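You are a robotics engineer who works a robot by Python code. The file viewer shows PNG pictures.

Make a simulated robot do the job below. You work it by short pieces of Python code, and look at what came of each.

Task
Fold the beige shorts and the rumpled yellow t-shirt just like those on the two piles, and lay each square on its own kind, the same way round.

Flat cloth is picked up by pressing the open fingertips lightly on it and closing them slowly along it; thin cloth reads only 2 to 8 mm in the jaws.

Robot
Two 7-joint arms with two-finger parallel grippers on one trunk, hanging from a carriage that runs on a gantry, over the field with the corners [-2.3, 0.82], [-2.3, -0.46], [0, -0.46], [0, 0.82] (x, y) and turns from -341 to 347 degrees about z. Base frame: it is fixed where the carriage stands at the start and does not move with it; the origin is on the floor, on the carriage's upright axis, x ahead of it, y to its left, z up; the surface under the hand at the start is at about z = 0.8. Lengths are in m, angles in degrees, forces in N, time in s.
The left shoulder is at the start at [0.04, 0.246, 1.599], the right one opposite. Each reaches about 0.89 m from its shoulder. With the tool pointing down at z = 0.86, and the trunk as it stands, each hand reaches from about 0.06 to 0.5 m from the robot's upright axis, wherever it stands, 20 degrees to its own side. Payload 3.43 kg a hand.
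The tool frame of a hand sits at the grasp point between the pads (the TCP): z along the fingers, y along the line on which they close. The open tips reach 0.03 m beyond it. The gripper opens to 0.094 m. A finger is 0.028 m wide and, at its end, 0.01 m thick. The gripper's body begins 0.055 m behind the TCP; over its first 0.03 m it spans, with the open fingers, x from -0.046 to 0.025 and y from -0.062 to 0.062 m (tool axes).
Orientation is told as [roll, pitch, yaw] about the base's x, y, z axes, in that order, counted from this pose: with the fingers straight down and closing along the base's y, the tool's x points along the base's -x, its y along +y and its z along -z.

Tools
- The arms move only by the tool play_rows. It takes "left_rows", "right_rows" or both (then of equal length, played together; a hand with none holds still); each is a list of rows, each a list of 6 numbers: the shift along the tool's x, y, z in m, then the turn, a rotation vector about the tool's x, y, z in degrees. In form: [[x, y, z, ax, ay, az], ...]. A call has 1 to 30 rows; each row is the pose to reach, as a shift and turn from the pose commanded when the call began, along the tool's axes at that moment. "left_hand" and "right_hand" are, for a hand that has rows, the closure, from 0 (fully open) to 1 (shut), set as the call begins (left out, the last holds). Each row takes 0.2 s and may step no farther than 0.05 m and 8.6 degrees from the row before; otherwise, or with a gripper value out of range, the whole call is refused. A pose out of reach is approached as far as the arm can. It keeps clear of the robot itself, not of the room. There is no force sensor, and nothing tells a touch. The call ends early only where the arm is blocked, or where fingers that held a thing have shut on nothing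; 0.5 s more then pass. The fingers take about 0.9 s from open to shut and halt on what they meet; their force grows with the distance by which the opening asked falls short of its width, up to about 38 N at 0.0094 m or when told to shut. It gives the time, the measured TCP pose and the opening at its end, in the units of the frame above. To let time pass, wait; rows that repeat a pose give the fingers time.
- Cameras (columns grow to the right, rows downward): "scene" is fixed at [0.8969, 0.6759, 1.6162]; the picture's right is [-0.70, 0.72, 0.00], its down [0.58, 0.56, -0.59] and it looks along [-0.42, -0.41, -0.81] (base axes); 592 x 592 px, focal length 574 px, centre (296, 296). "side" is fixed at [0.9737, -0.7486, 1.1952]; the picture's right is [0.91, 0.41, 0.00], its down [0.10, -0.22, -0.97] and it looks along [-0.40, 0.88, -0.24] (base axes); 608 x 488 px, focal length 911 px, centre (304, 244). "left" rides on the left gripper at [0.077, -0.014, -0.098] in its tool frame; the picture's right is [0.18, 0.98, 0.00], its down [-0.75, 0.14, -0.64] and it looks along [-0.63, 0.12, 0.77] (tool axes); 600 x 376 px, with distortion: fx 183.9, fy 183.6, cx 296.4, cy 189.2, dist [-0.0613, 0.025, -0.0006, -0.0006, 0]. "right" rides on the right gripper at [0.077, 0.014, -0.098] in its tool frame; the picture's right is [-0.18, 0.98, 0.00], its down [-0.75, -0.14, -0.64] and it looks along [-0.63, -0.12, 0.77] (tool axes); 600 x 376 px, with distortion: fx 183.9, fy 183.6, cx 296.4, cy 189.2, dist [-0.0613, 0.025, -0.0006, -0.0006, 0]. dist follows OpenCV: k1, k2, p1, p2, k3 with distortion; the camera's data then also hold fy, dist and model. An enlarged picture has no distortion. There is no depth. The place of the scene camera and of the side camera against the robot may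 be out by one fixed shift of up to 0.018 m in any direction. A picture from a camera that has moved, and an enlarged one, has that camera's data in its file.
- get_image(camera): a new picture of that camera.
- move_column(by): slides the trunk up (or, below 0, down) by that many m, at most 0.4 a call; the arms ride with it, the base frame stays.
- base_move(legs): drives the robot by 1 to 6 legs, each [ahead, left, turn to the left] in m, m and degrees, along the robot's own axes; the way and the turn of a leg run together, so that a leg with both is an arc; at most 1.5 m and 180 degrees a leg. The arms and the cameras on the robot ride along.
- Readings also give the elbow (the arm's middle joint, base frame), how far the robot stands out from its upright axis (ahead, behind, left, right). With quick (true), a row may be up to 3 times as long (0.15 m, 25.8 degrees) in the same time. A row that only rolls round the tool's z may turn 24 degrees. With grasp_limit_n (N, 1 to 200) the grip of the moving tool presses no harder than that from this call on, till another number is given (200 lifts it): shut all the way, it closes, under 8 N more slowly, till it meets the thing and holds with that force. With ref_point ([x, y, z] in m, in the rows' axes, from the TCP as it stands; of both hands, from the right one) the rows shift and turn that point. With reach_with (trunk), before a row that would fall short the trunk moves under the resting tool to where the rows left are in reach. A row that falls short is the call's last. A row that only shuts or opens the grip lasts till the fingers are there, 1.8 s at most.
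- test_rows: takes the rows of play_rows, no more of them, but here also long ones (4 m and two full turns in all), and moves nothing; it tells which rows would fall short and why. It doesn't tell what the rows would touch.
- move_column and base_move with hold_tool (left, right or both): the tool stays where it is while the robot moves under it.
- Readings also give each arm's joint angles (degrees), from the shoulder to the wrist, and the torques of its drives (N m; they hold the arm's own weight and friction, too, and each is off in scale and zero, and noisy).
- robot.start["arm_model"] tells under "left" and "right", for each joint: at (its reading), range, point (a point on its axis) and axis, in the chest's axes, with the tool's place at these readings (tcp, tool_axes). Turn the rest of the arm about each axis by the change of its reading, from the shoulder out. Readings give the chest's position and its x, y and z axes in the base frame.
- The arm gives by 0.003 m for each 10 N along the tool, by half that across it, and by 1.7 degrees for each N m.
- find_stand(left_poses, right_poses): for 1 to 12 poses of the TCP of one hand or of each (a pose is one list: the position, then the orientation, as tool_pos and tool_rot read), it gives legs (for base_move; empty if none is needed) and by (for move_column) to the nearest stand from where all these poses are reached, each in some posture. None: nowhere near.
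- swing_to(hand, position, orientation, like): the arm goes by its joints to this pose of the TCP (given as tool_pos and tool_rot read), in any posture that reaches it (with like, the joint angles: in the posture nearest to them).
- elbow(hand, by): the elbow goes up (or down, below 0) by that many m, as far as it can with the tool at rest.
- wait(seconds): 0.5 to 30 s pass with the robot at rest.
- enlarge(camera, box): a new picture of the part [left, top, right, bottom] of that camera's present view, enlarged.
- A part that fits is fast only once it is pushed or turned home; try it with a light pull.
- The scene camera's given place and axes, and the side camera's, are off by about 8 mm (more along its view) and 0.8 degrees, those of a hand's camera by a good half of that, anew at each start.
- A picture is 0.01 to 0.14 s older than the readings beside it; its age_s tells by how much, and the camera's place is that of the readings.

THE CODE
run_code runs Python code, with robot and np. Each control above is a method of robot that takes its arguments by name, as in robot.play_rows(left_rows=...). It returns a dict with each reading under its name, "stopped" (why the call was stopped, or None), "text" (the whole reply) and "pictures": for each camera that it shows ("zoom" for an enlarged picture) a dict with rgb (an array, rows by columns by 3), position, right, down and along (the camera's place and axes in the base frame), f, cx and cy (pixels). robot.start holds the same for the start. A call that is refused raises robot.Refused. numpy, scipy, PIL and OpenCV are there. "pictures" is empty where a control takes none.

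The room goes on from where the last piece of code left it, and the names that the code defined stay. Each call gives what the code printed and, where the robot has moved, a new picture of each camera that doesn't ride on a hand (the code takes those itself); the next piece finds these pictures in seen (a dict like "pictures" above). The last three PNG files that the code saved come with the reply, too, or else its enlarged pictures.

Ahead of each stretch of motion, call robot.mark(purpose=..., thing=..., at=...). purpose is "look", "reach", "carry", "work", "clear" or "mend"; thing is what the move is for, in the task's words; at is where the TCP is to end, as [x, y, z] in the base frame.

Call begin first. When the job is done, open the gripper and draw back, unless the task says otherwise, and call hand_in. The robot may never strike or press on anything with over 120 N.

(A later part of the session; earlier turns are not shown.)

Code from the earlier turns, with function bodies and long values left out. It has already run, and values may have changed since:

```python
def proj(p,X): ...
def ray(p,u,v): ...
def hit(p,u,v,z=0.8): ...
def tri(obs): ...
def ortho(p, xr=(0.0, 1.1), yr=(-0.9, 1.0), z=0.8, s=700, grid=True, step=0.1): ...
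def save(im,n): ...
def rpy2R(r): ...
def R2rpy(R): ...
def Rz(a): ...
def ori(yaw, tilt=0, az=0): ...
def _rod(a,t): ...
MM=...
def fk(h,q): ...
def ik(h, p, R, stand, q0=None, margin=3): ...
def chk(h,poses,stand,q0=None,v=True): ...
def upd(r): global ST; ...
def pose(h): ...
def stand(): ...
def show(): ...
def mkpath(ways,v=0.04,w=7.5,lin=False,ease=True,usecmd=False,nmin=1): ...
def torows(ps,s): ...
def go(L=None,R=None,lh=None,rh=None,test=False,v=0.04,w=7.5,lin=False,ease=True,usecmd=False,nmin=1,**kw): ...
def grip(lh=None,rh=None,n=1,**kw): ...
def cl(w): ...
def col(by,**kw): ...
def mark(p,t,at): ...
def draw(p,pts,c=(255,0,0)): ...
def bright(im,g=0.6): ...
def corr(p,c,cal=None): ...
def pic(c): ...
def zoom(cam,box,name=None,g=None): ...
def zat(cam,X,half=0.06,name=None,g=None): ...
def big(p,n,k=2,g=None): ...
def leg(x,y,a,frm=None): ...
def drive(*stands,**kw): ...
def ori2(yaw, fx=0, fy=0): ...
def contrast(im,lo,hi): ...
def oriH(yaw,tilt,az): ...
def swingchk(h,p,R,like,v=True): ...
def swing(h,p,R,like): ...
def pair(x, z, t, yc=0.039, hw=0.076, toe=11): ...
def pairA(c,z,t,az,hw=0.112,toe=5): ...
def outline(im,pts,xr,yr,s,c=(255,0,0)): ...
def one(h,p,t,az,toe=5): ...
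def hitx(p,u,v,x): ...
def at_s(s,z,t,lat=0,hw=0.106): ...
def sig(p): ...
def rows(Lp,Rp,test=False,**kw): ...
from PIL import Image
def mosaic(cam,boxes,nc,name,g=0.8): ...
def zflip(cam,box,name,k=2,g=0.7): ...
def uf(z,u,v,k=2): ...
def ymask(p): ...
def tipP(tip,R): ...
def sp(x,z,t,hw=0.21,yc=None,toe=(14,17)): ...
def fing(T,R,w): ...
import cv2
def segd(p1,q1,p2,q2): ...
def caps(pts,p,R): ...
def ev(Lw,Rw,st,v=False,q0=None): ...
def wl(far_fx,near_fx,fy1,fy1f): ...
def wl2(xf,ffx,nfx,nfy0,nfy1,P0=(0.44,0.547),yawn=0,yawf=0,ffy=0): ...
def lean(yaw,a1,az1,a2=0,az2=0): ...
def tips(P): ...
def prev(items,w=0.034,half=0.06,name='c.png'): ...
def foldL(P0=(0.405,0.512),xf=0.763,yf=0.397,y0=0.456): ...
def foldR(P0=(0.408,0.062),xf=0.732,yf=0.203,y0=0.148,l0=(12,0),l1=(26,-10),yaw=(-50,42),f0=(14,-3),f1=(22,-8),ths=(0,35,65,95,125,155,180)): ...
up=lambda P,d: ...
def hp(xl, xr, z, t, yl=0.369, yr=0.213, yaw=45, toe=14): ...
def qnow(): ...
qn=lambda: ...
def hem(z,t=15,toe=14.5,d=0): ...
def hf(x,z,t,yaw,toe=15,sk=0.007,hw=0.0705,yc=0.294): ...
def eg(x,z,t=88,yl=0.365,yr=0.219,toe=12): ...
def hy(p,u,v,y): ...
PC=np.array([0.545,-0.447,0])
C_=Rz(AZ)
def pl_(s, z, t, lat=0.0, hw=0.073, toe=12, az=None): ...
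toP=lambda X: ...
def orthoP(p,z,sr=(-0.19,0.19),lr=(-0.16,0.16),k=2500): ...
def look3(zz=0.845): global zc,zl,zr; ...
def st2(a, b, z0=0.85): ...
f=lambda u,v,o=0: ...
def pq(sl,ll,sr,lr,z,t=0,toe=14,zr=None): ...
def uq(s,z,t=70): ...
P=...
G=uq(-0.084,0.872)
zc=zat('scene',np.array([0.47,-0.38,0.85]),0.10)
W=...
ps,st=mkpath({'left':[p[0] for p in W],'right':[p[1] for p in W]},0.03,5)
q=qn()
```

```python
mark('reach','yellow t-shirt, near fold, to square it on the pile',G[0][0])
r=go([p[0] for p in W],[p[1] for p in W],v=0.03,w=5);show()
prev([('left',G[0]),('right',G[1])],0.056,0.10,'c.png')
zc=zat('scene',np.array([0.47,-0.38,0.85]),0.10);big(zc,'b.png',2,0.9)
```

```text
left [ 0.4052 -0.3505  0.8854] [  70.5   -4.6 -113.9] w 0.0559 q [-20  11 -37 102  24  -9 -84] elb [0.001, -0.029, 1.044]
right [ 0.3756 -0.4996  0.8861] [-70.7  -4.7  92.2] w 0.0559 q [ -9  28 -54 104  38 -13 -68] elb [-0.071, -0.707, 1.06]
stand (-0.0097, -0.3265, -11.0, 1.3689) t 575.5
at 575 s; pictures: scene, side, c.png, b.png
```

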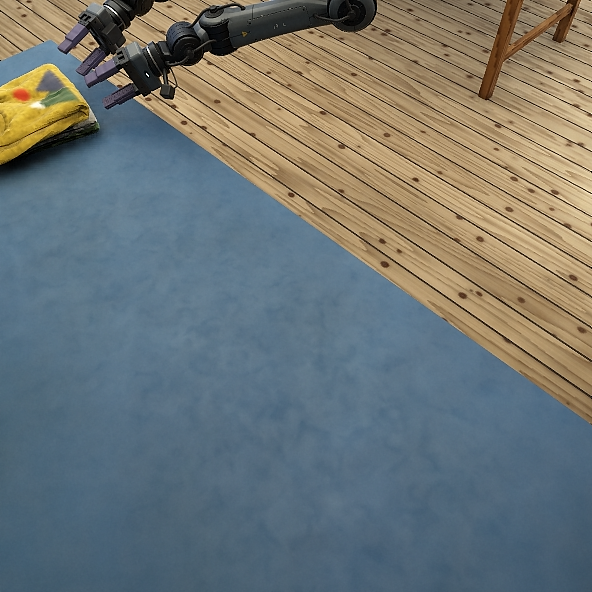

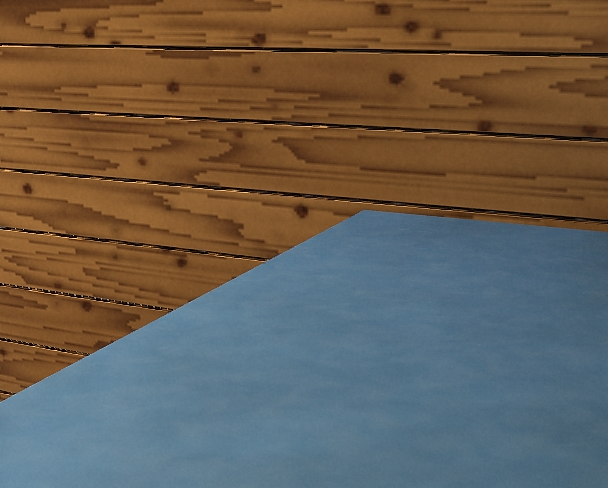

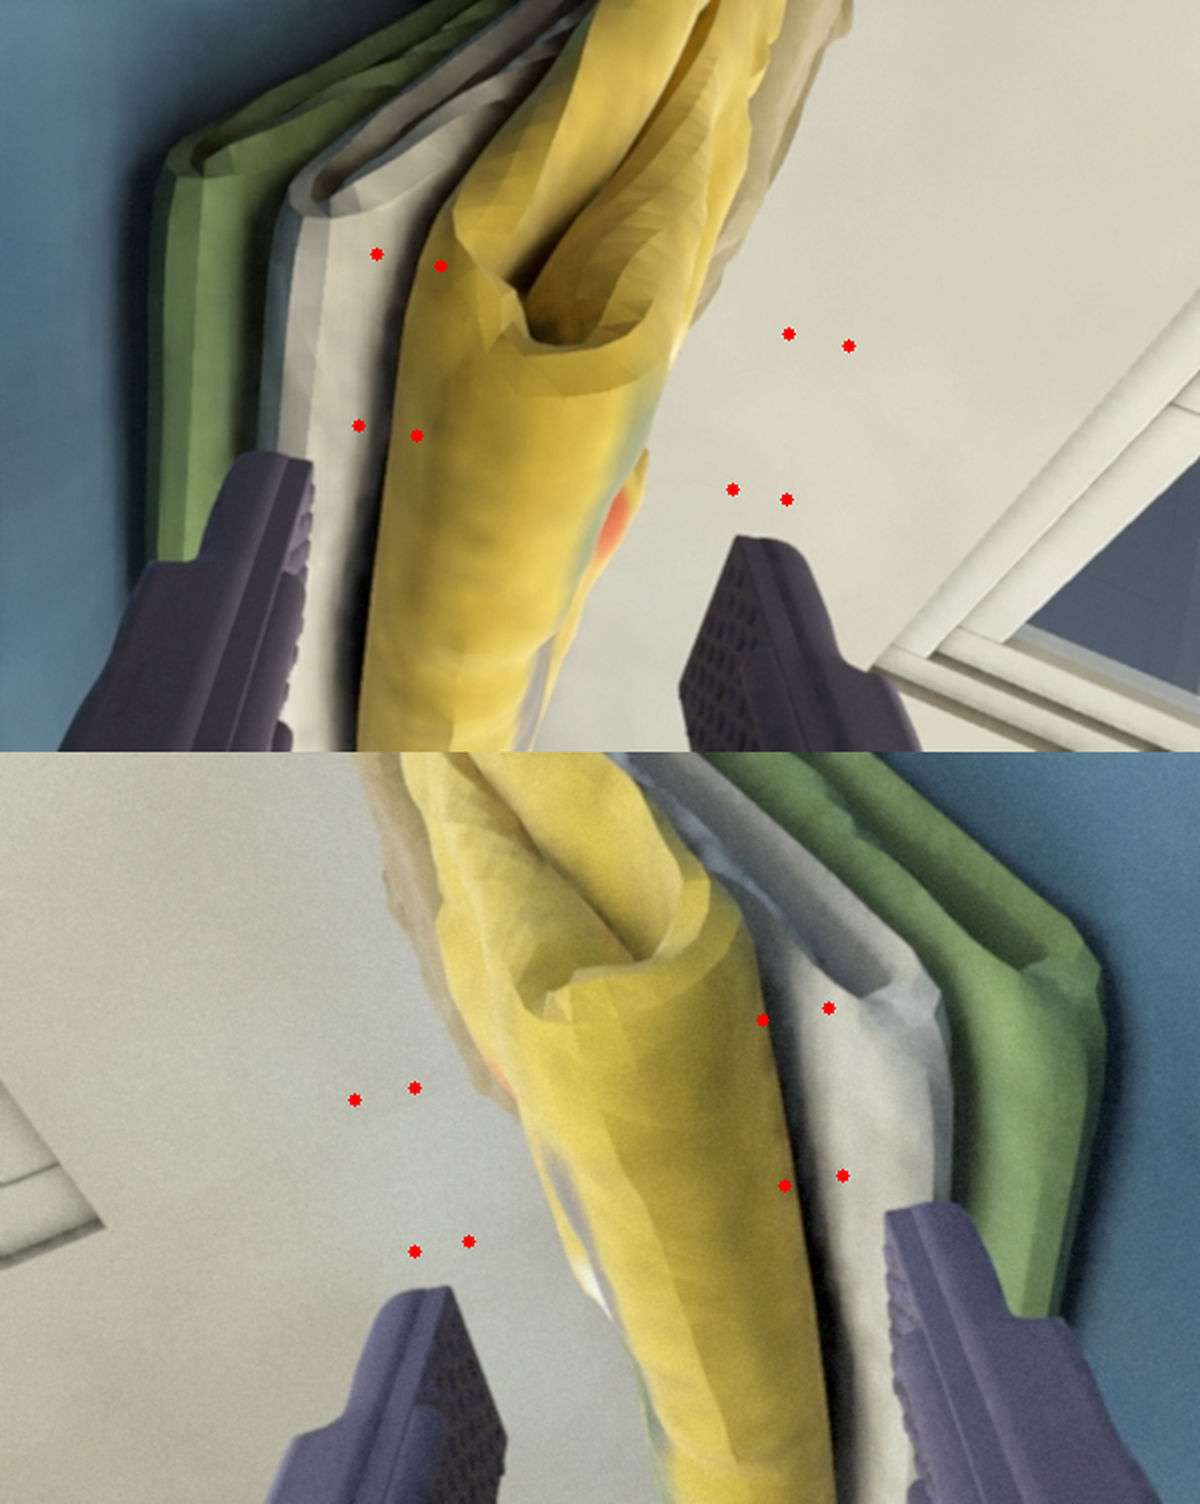

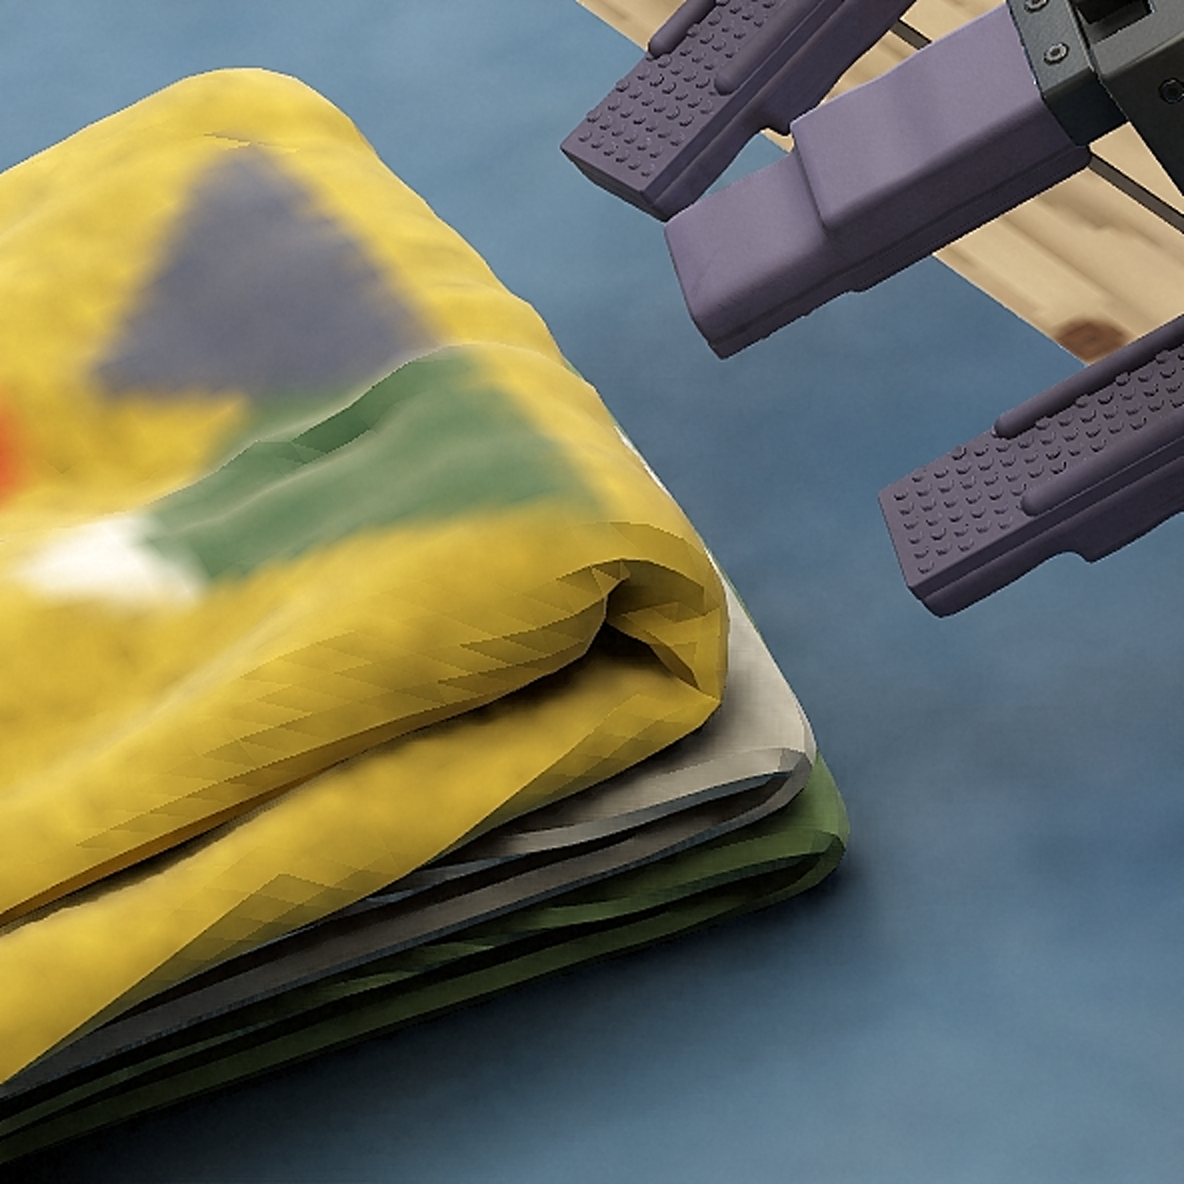

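```python
G=uq(-0.078,0.872);G0=uq(-0.11,0.873);G2=uq(-0.079,0.866)
r=go([G0[0],G[0]],[G0[1],G[1]],test=True,v=0.015)
if 'every row' in r['text']:
    go([G0[0],G[0]],[G0[1],G[1]],v=0.015)
    prev([('left',G[0]),('right',G[1])],0.056,0.10,'a.png')
    go([G2[0]],[G2[1]],lh=1,rh=1,nmin=4,ease=False)
show()
prev([('left',pose('left')),('right',pose('right'))],0.01,0.10,'c.png')
zc=zat('scene',np.array([0.47,-0.38,0.85]),0.10);big(zc,'b.png',2,0.9)
```

```text
5 rows; every row is in reach
left [ 0.4536 -0.3585  0.8762] [  70.4   -4.7 -114. ] w 0.0052 q [-13  10 -35  96  21 -10 -81] elb [0.039, -0.046, 1.035]
right [ 0.4248 -0.5082  0.8762] [-70.6  -4.7  92.2] w 0.0059 q [ -3  26 -52  97  32 -14 -64] elb [-0.037, -0.699, 1.052]
stand (-0.0097, -0.3265, -11.0, 1.3689) t 580.1
at 580 s; pictures: scene, side, a.png, c.png, b.png
```

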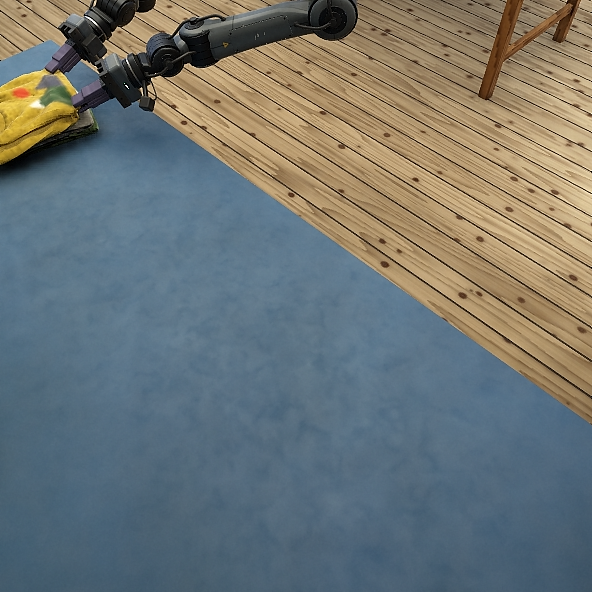

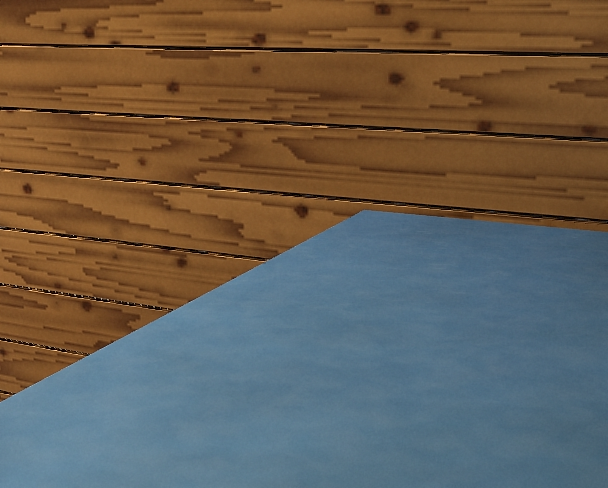

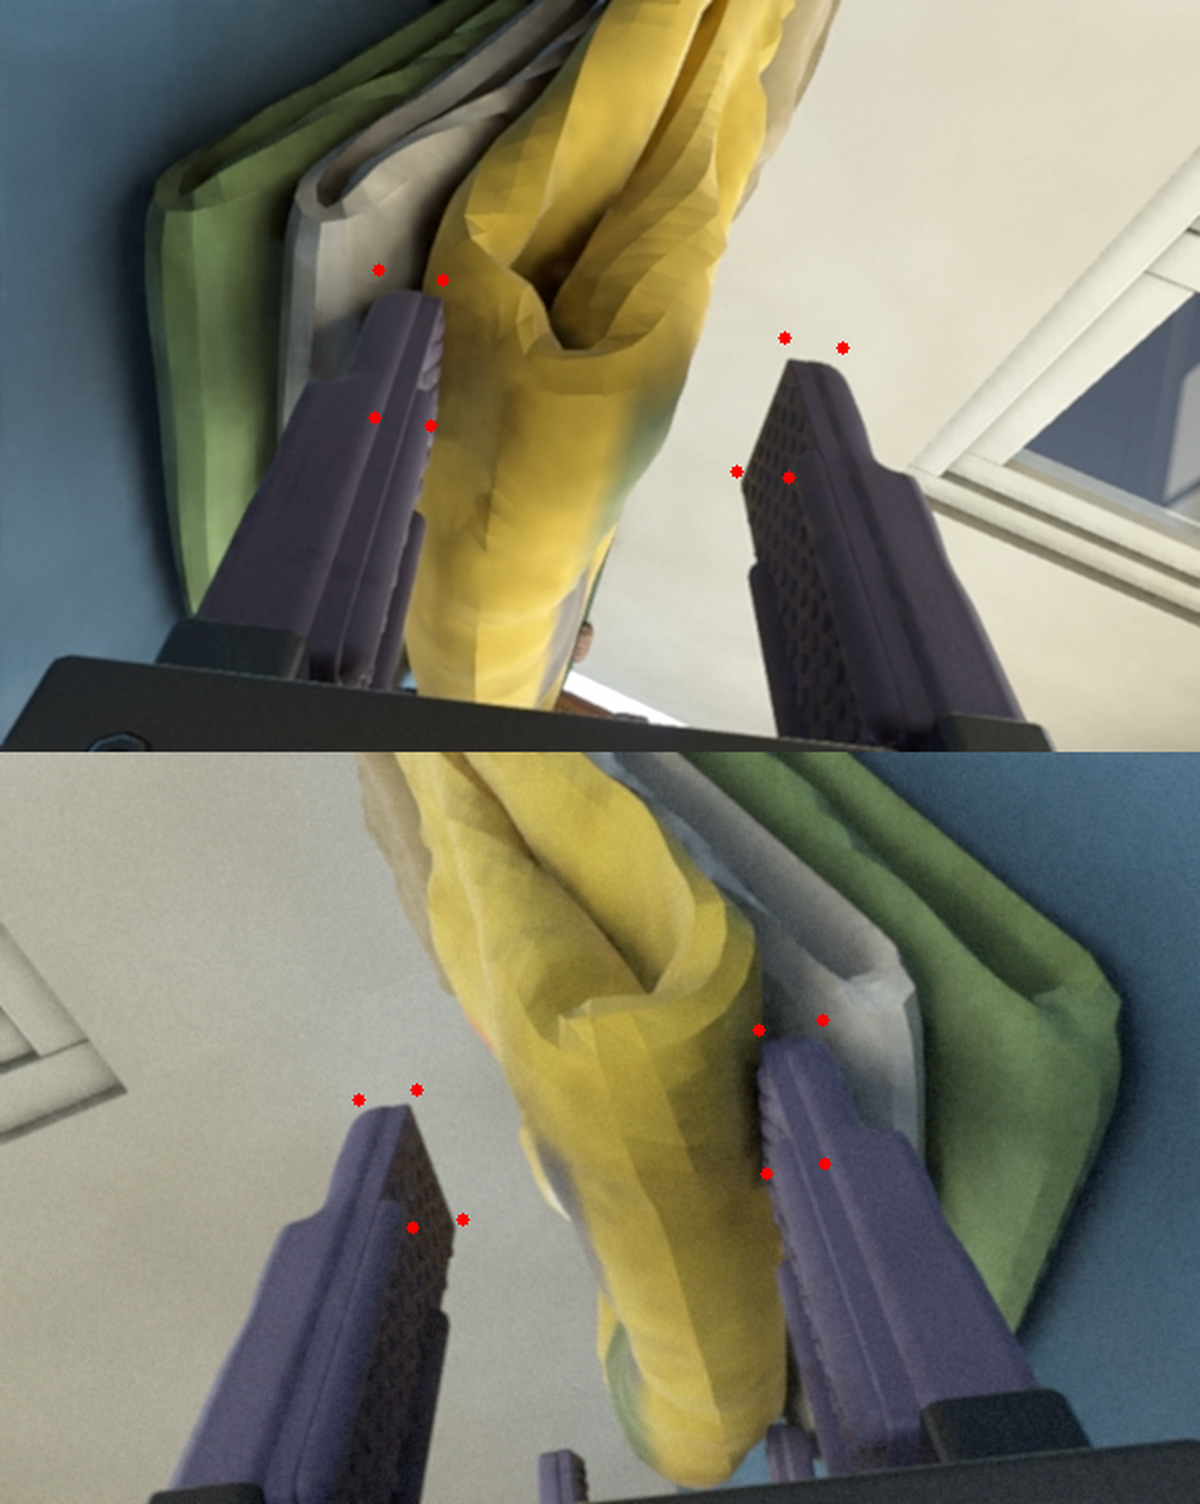

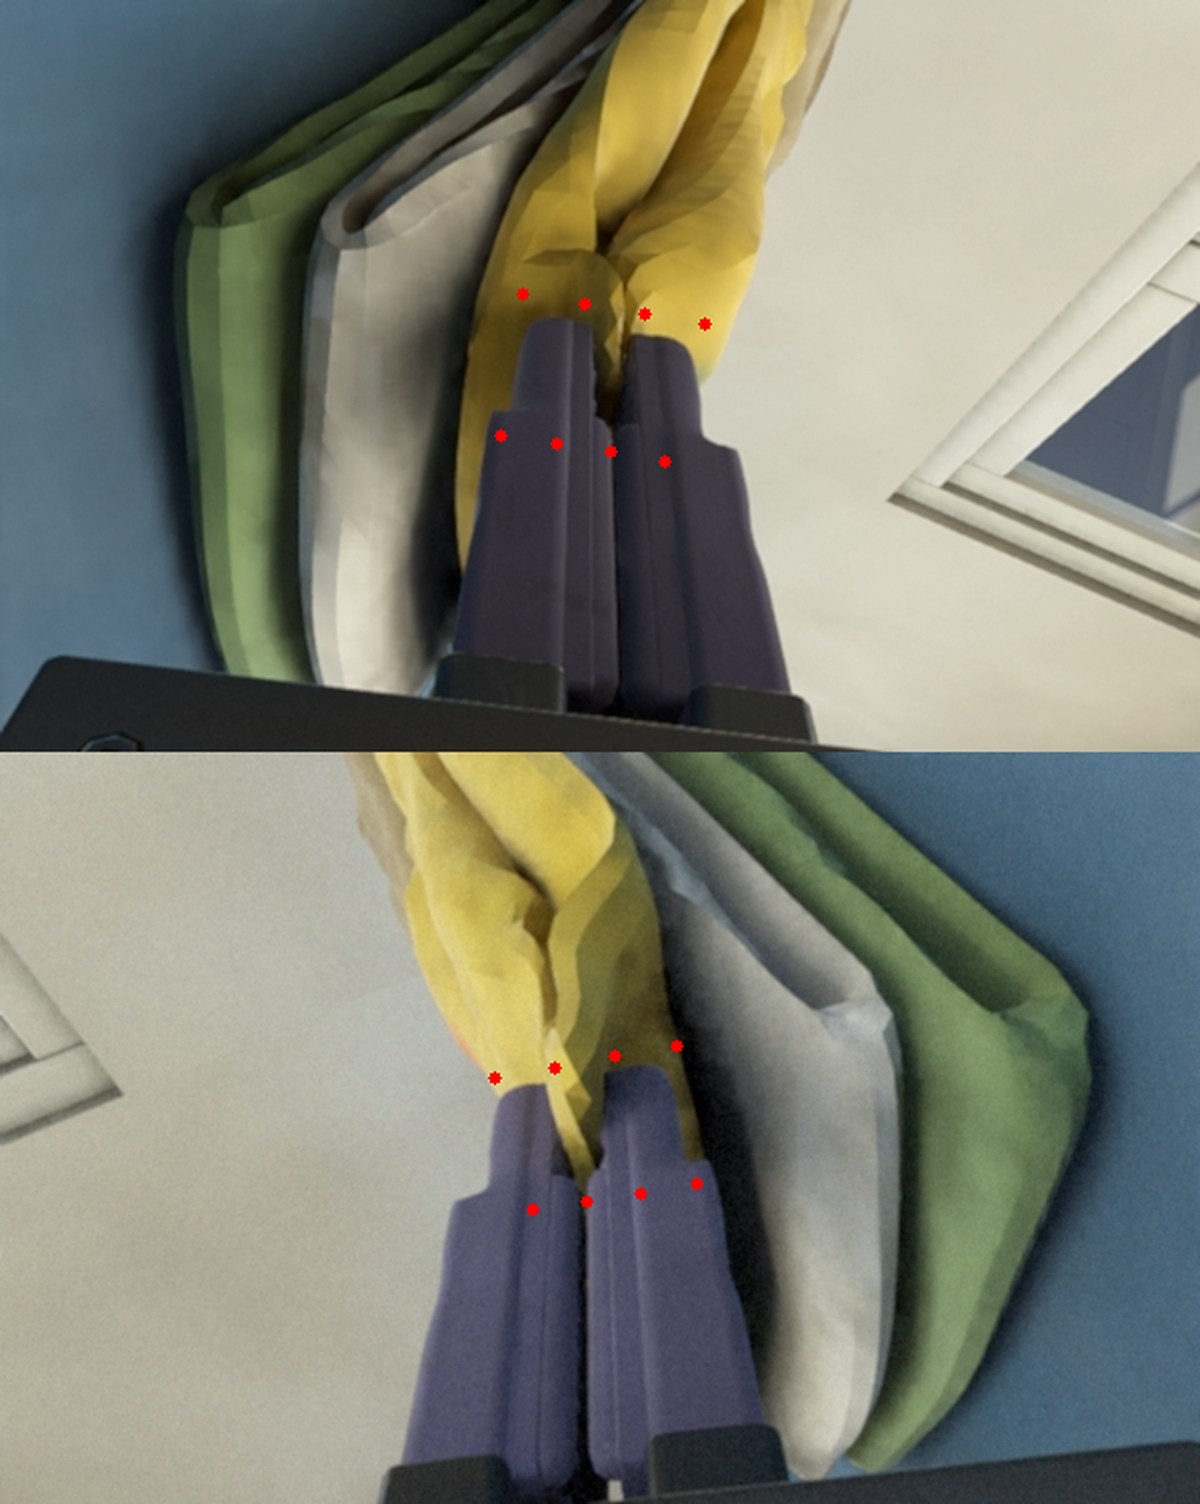

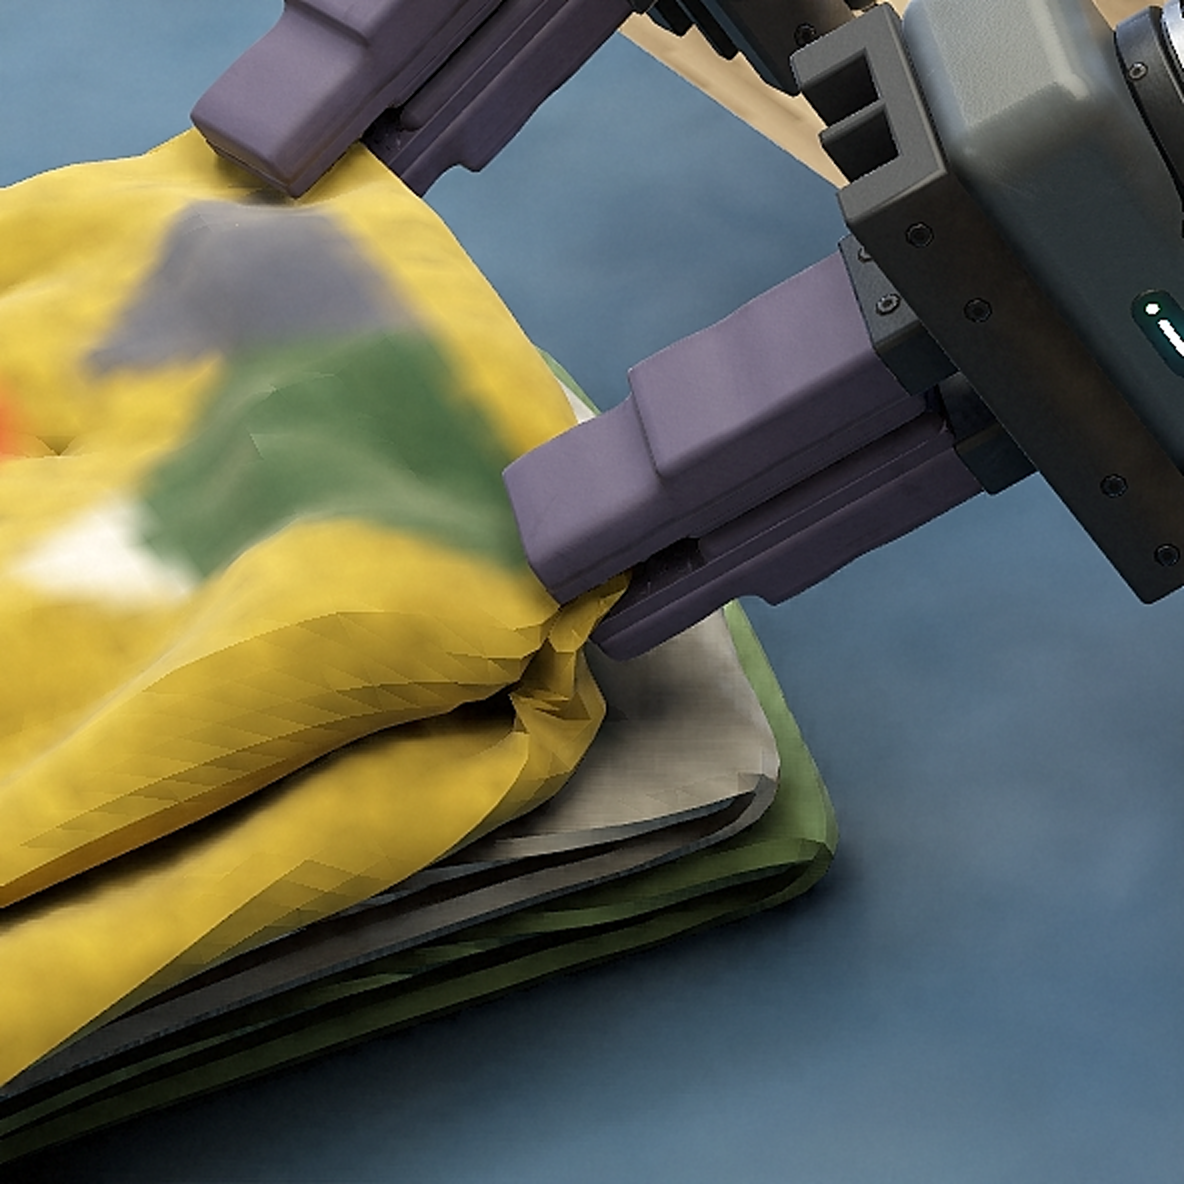

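```python
A=uq(-0.096,0.870);B=uq(-0.112,0.862)
mark('work','yellow t-shirt, square it on the pile',B[0][0])
go([A[0],B[0]],[A[1],B[1]],v=0.009);show()
prev([('left',pose('left')),('right',pose('right'))],0.01,0.12,'c.png')
zc=zat('scene',np.array([0.53,-0.44,0.88]),0.2);big(zc,'b.png',2,0.9)
```

```text
left [ 0.4212 -0.3535  0.8715] [  70.6   -4.8 -114.3] w 0.0052 q [-17  11 -37  98  23  -8 -82] elb [0.016, -0.035, 1.04]
right [ 0.3925 -0.5022  0.8717] [-70.6  -4.7  92.2] w 0.0059 q [ -7  27 -53  99  36 -12 -66] elb [-0.059, -0.7, 1.055]
stand (-0.0097, -0.3265, -11.0, 1.3689) t 582.2
at 583 s; pictures: scene, side, c.png, b.png
```

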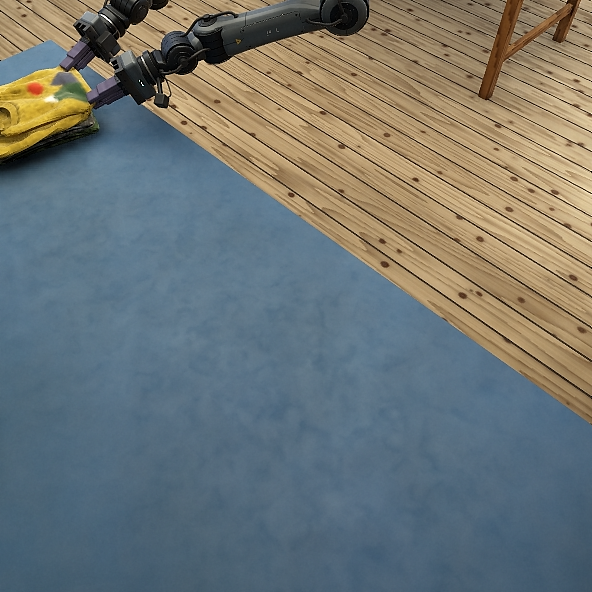

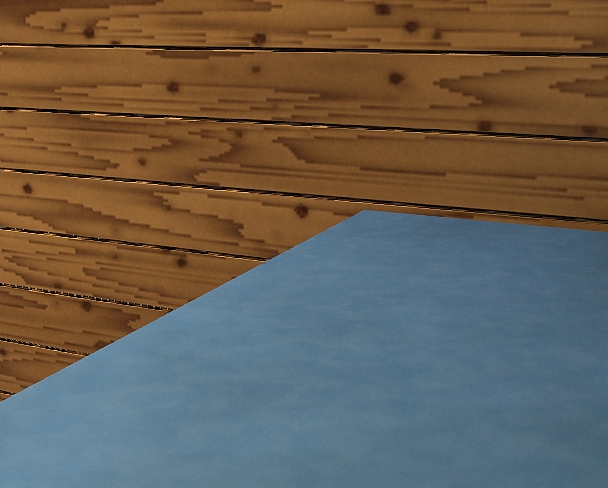

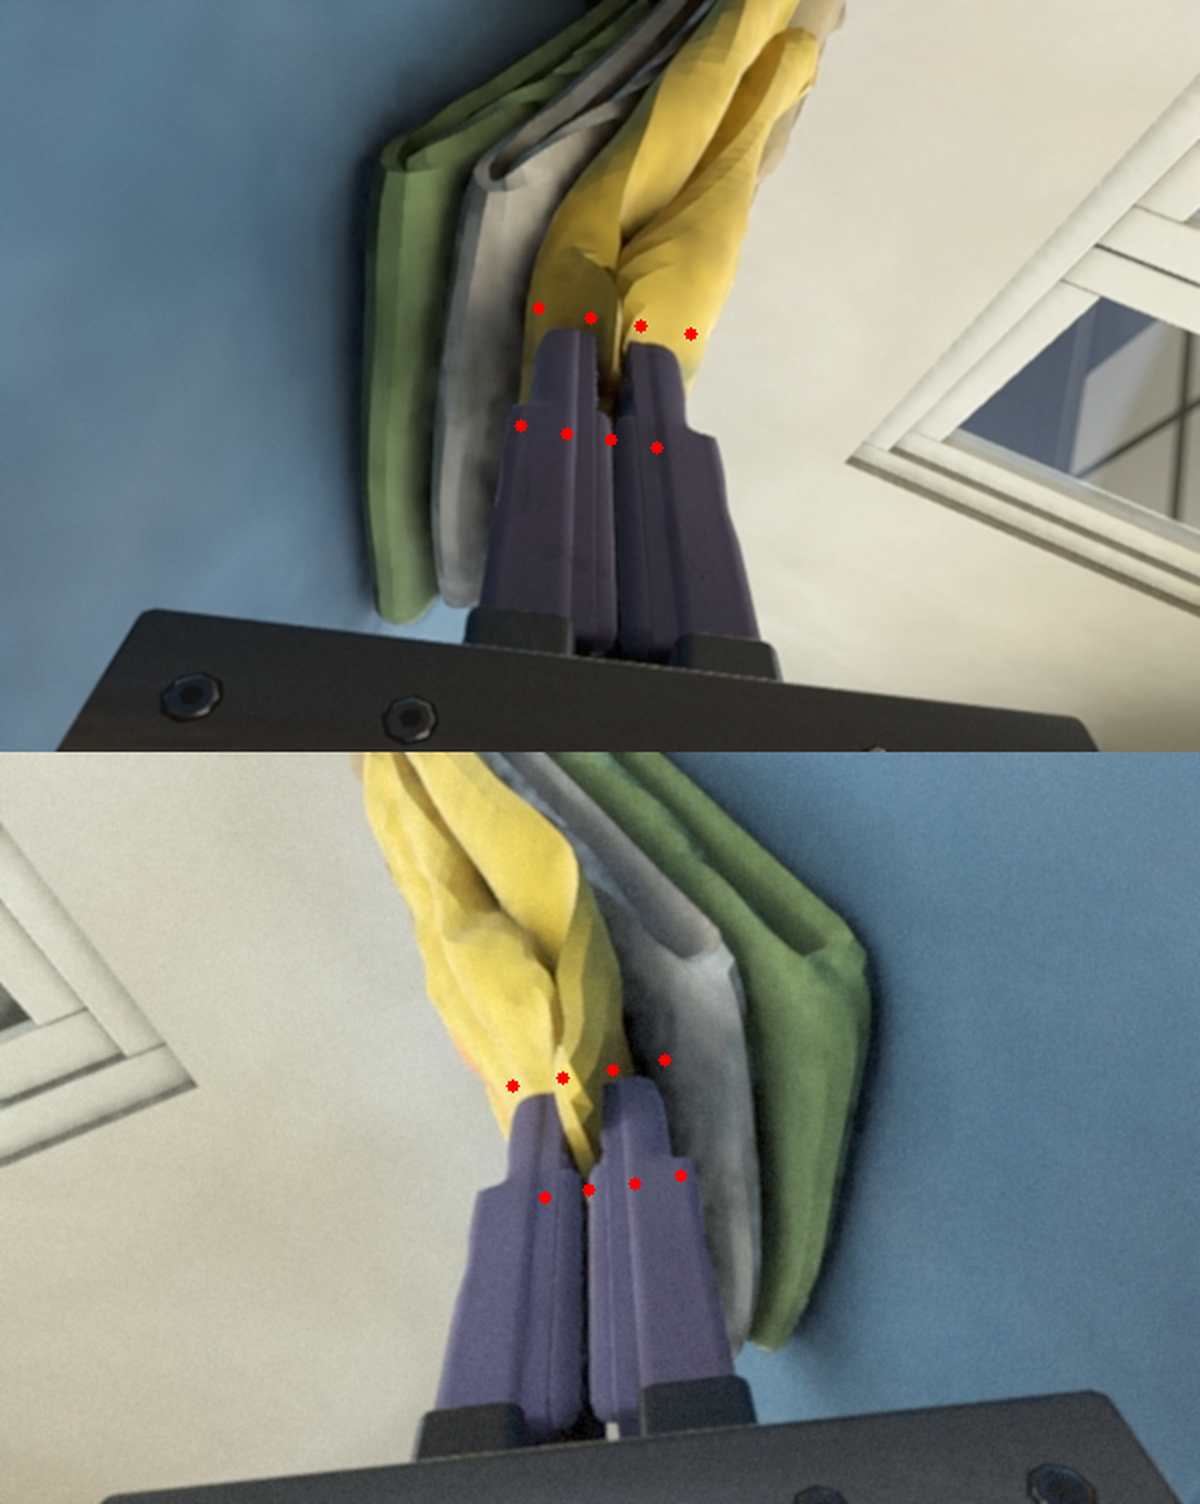

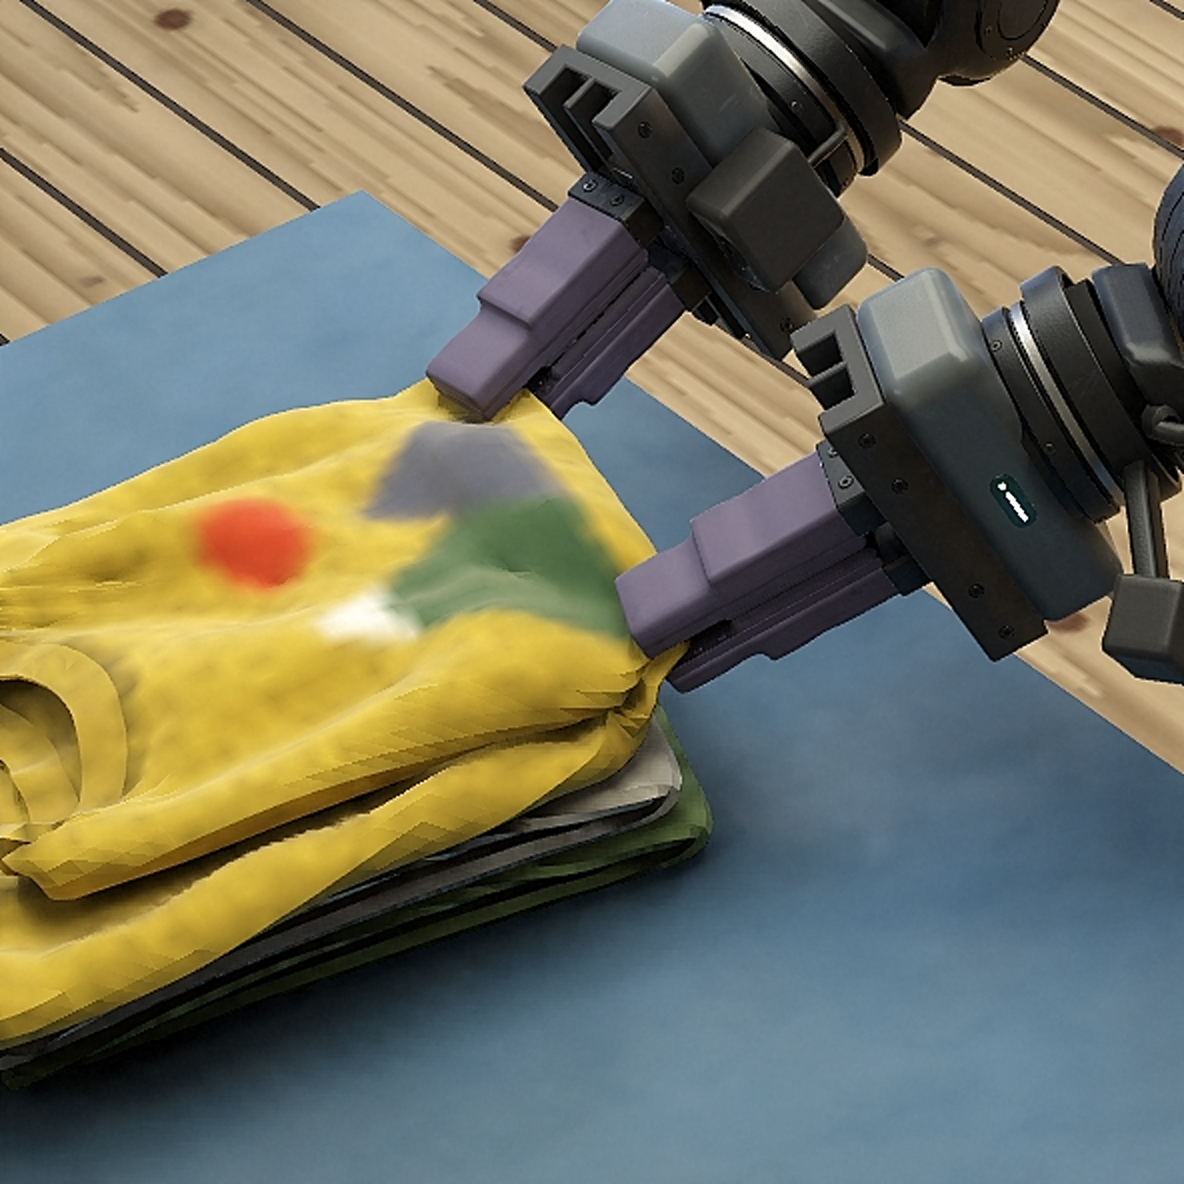

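```python
XL=PC+C_@np.array([0.05,0.10,0])+np.array([0,0,0.845]);XR=PC+C_@np.array([0.05,-0.10,0])+np.array([0,0,0.845])
ims=[]
for cam,X,lat in (('left',XL,0.10),('right',XR,-0.105)):
    q=zat(cam,X,0.09);a=(255*(q['rgb']/255.)**0.85).astype(np.uint8).copy()
    for s in (0.05,0.08,0.11,0.14):
        u,v=proj(q,PC+C_@np.array([s,lat,0])+np.array([0,0,0.843]));cv2.circle(a,(int(u),int(v)),2,(255,0,0),-1)
    ims.append(a)
Image.fromarray(np.vstack(ims)).resize((1200,1504),Image.LANCZOS).save('c.png')
zc=zat('scene',PC+C_@np.array([0.06,0.09,0])+np.array([0,0,0.85]),0.10);big(zc,'b.png',2,0.9)
```

```text
at 583 s; pictures: c.png, b.png
```

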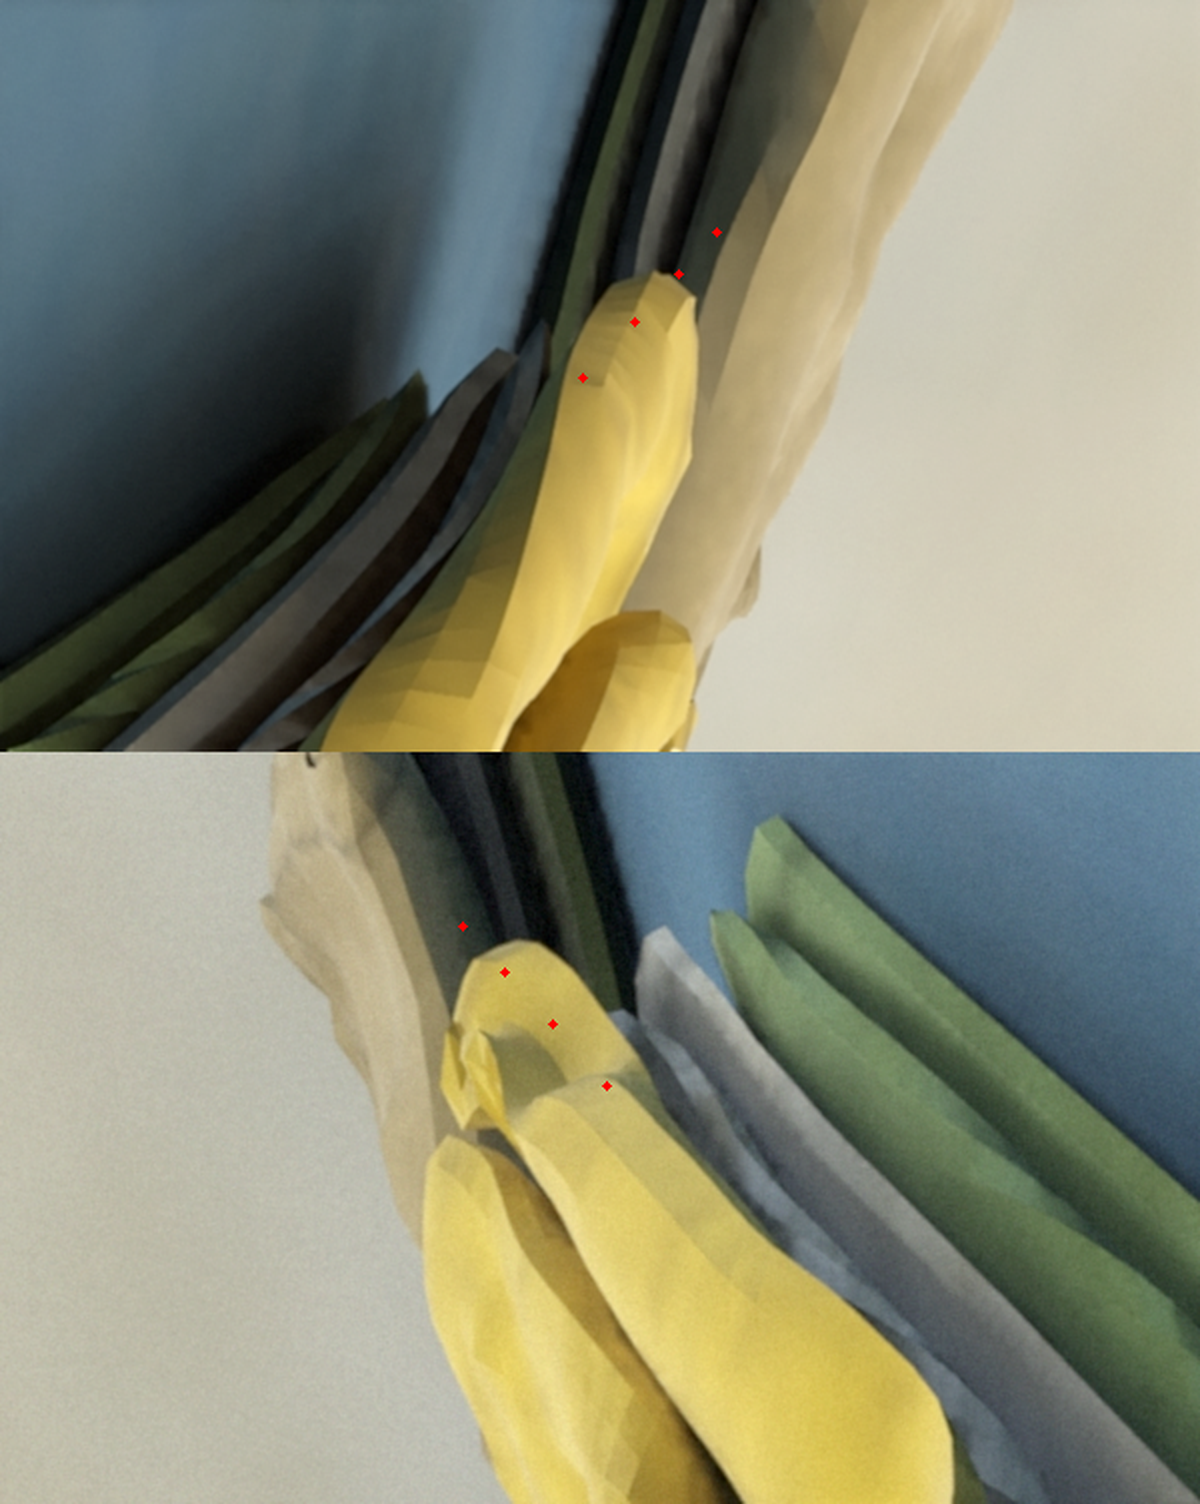

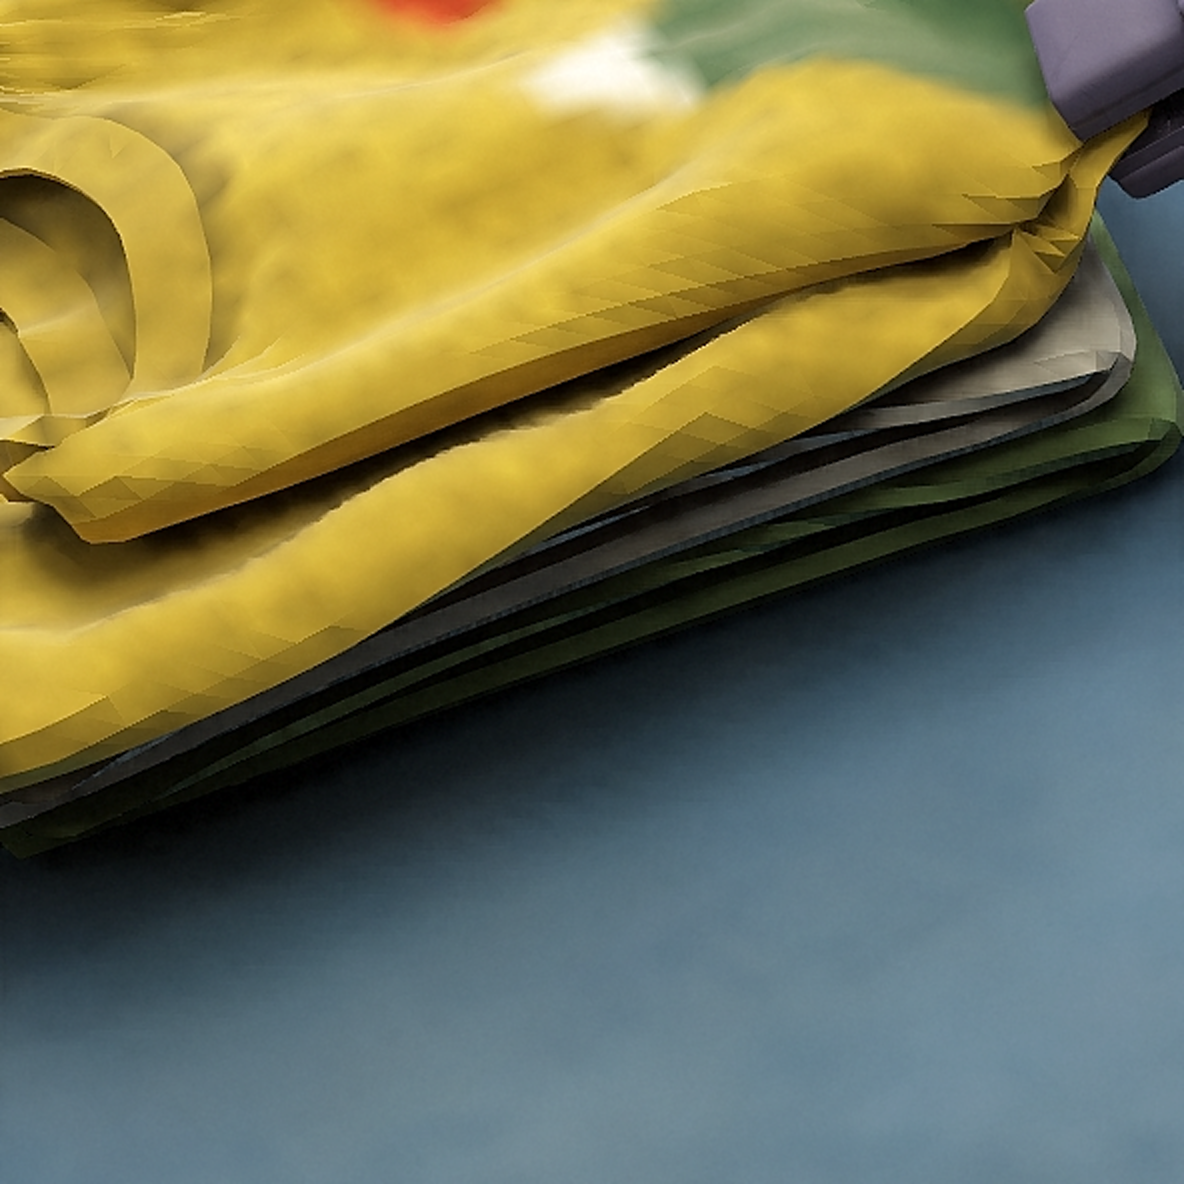

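```python
B=uq(-0.117,0.860);Cq=uq(-0.128,0.863);Dq=uq(-0.16,0.875,68)
W=[pq(-0.14,0.075,-0.14,-0.085,0.93,55,toe=10),pq(-0.06,0.085,-0.06,-0.09,0.955,38,toe=8),pq(0.02,0.08,0.02,-0.088,0.94,18,toe=9)]
r=go([p[0] for p in [B,Cq,Dq]+W],[p[1] for p in [B,Cq,Dq]+W],test=True,v=0.03,w=5)
if 'every row' in r['text']:
    go([B[0]],[B[1]],v=0.009)
    go([Cq[0]],[Cq[1]],lh=cl(0.046),rh=cl(0.046),nmin=4,ease=False)
    mark('reach','yellow t-shirt, shoulders',pq(0.05,0.07,0.05,-0.08,0.85)[0][0])
    r=go([p[0] for p in [Dq]+W],[p[1] for p in [Dq]+W],v=0.03,w=5)
show();look3(0.86)
```

```text
13 rows; every row is in reach
left [ 0.571  -0.3646  0.9687] [  18.5   -8.6 -103.7] w 0.0459 q [  19  -10  -17   88   30  -89 -102] elb [0.203, -0.186, 1.065]
right [ 0.5375 -0.5401  0.9672] [-17.7  -8.7  81.6] w 0.0462 q [ 18  -9  -5  90 -14 -90 -71] elb [0.126, -0.546, 1.06]
stand (-0.0097, -0.3265, -11.0, 1.3687) t 588.5
at 588 s; pictures: scene, side, a.png, b.png, c.png
```

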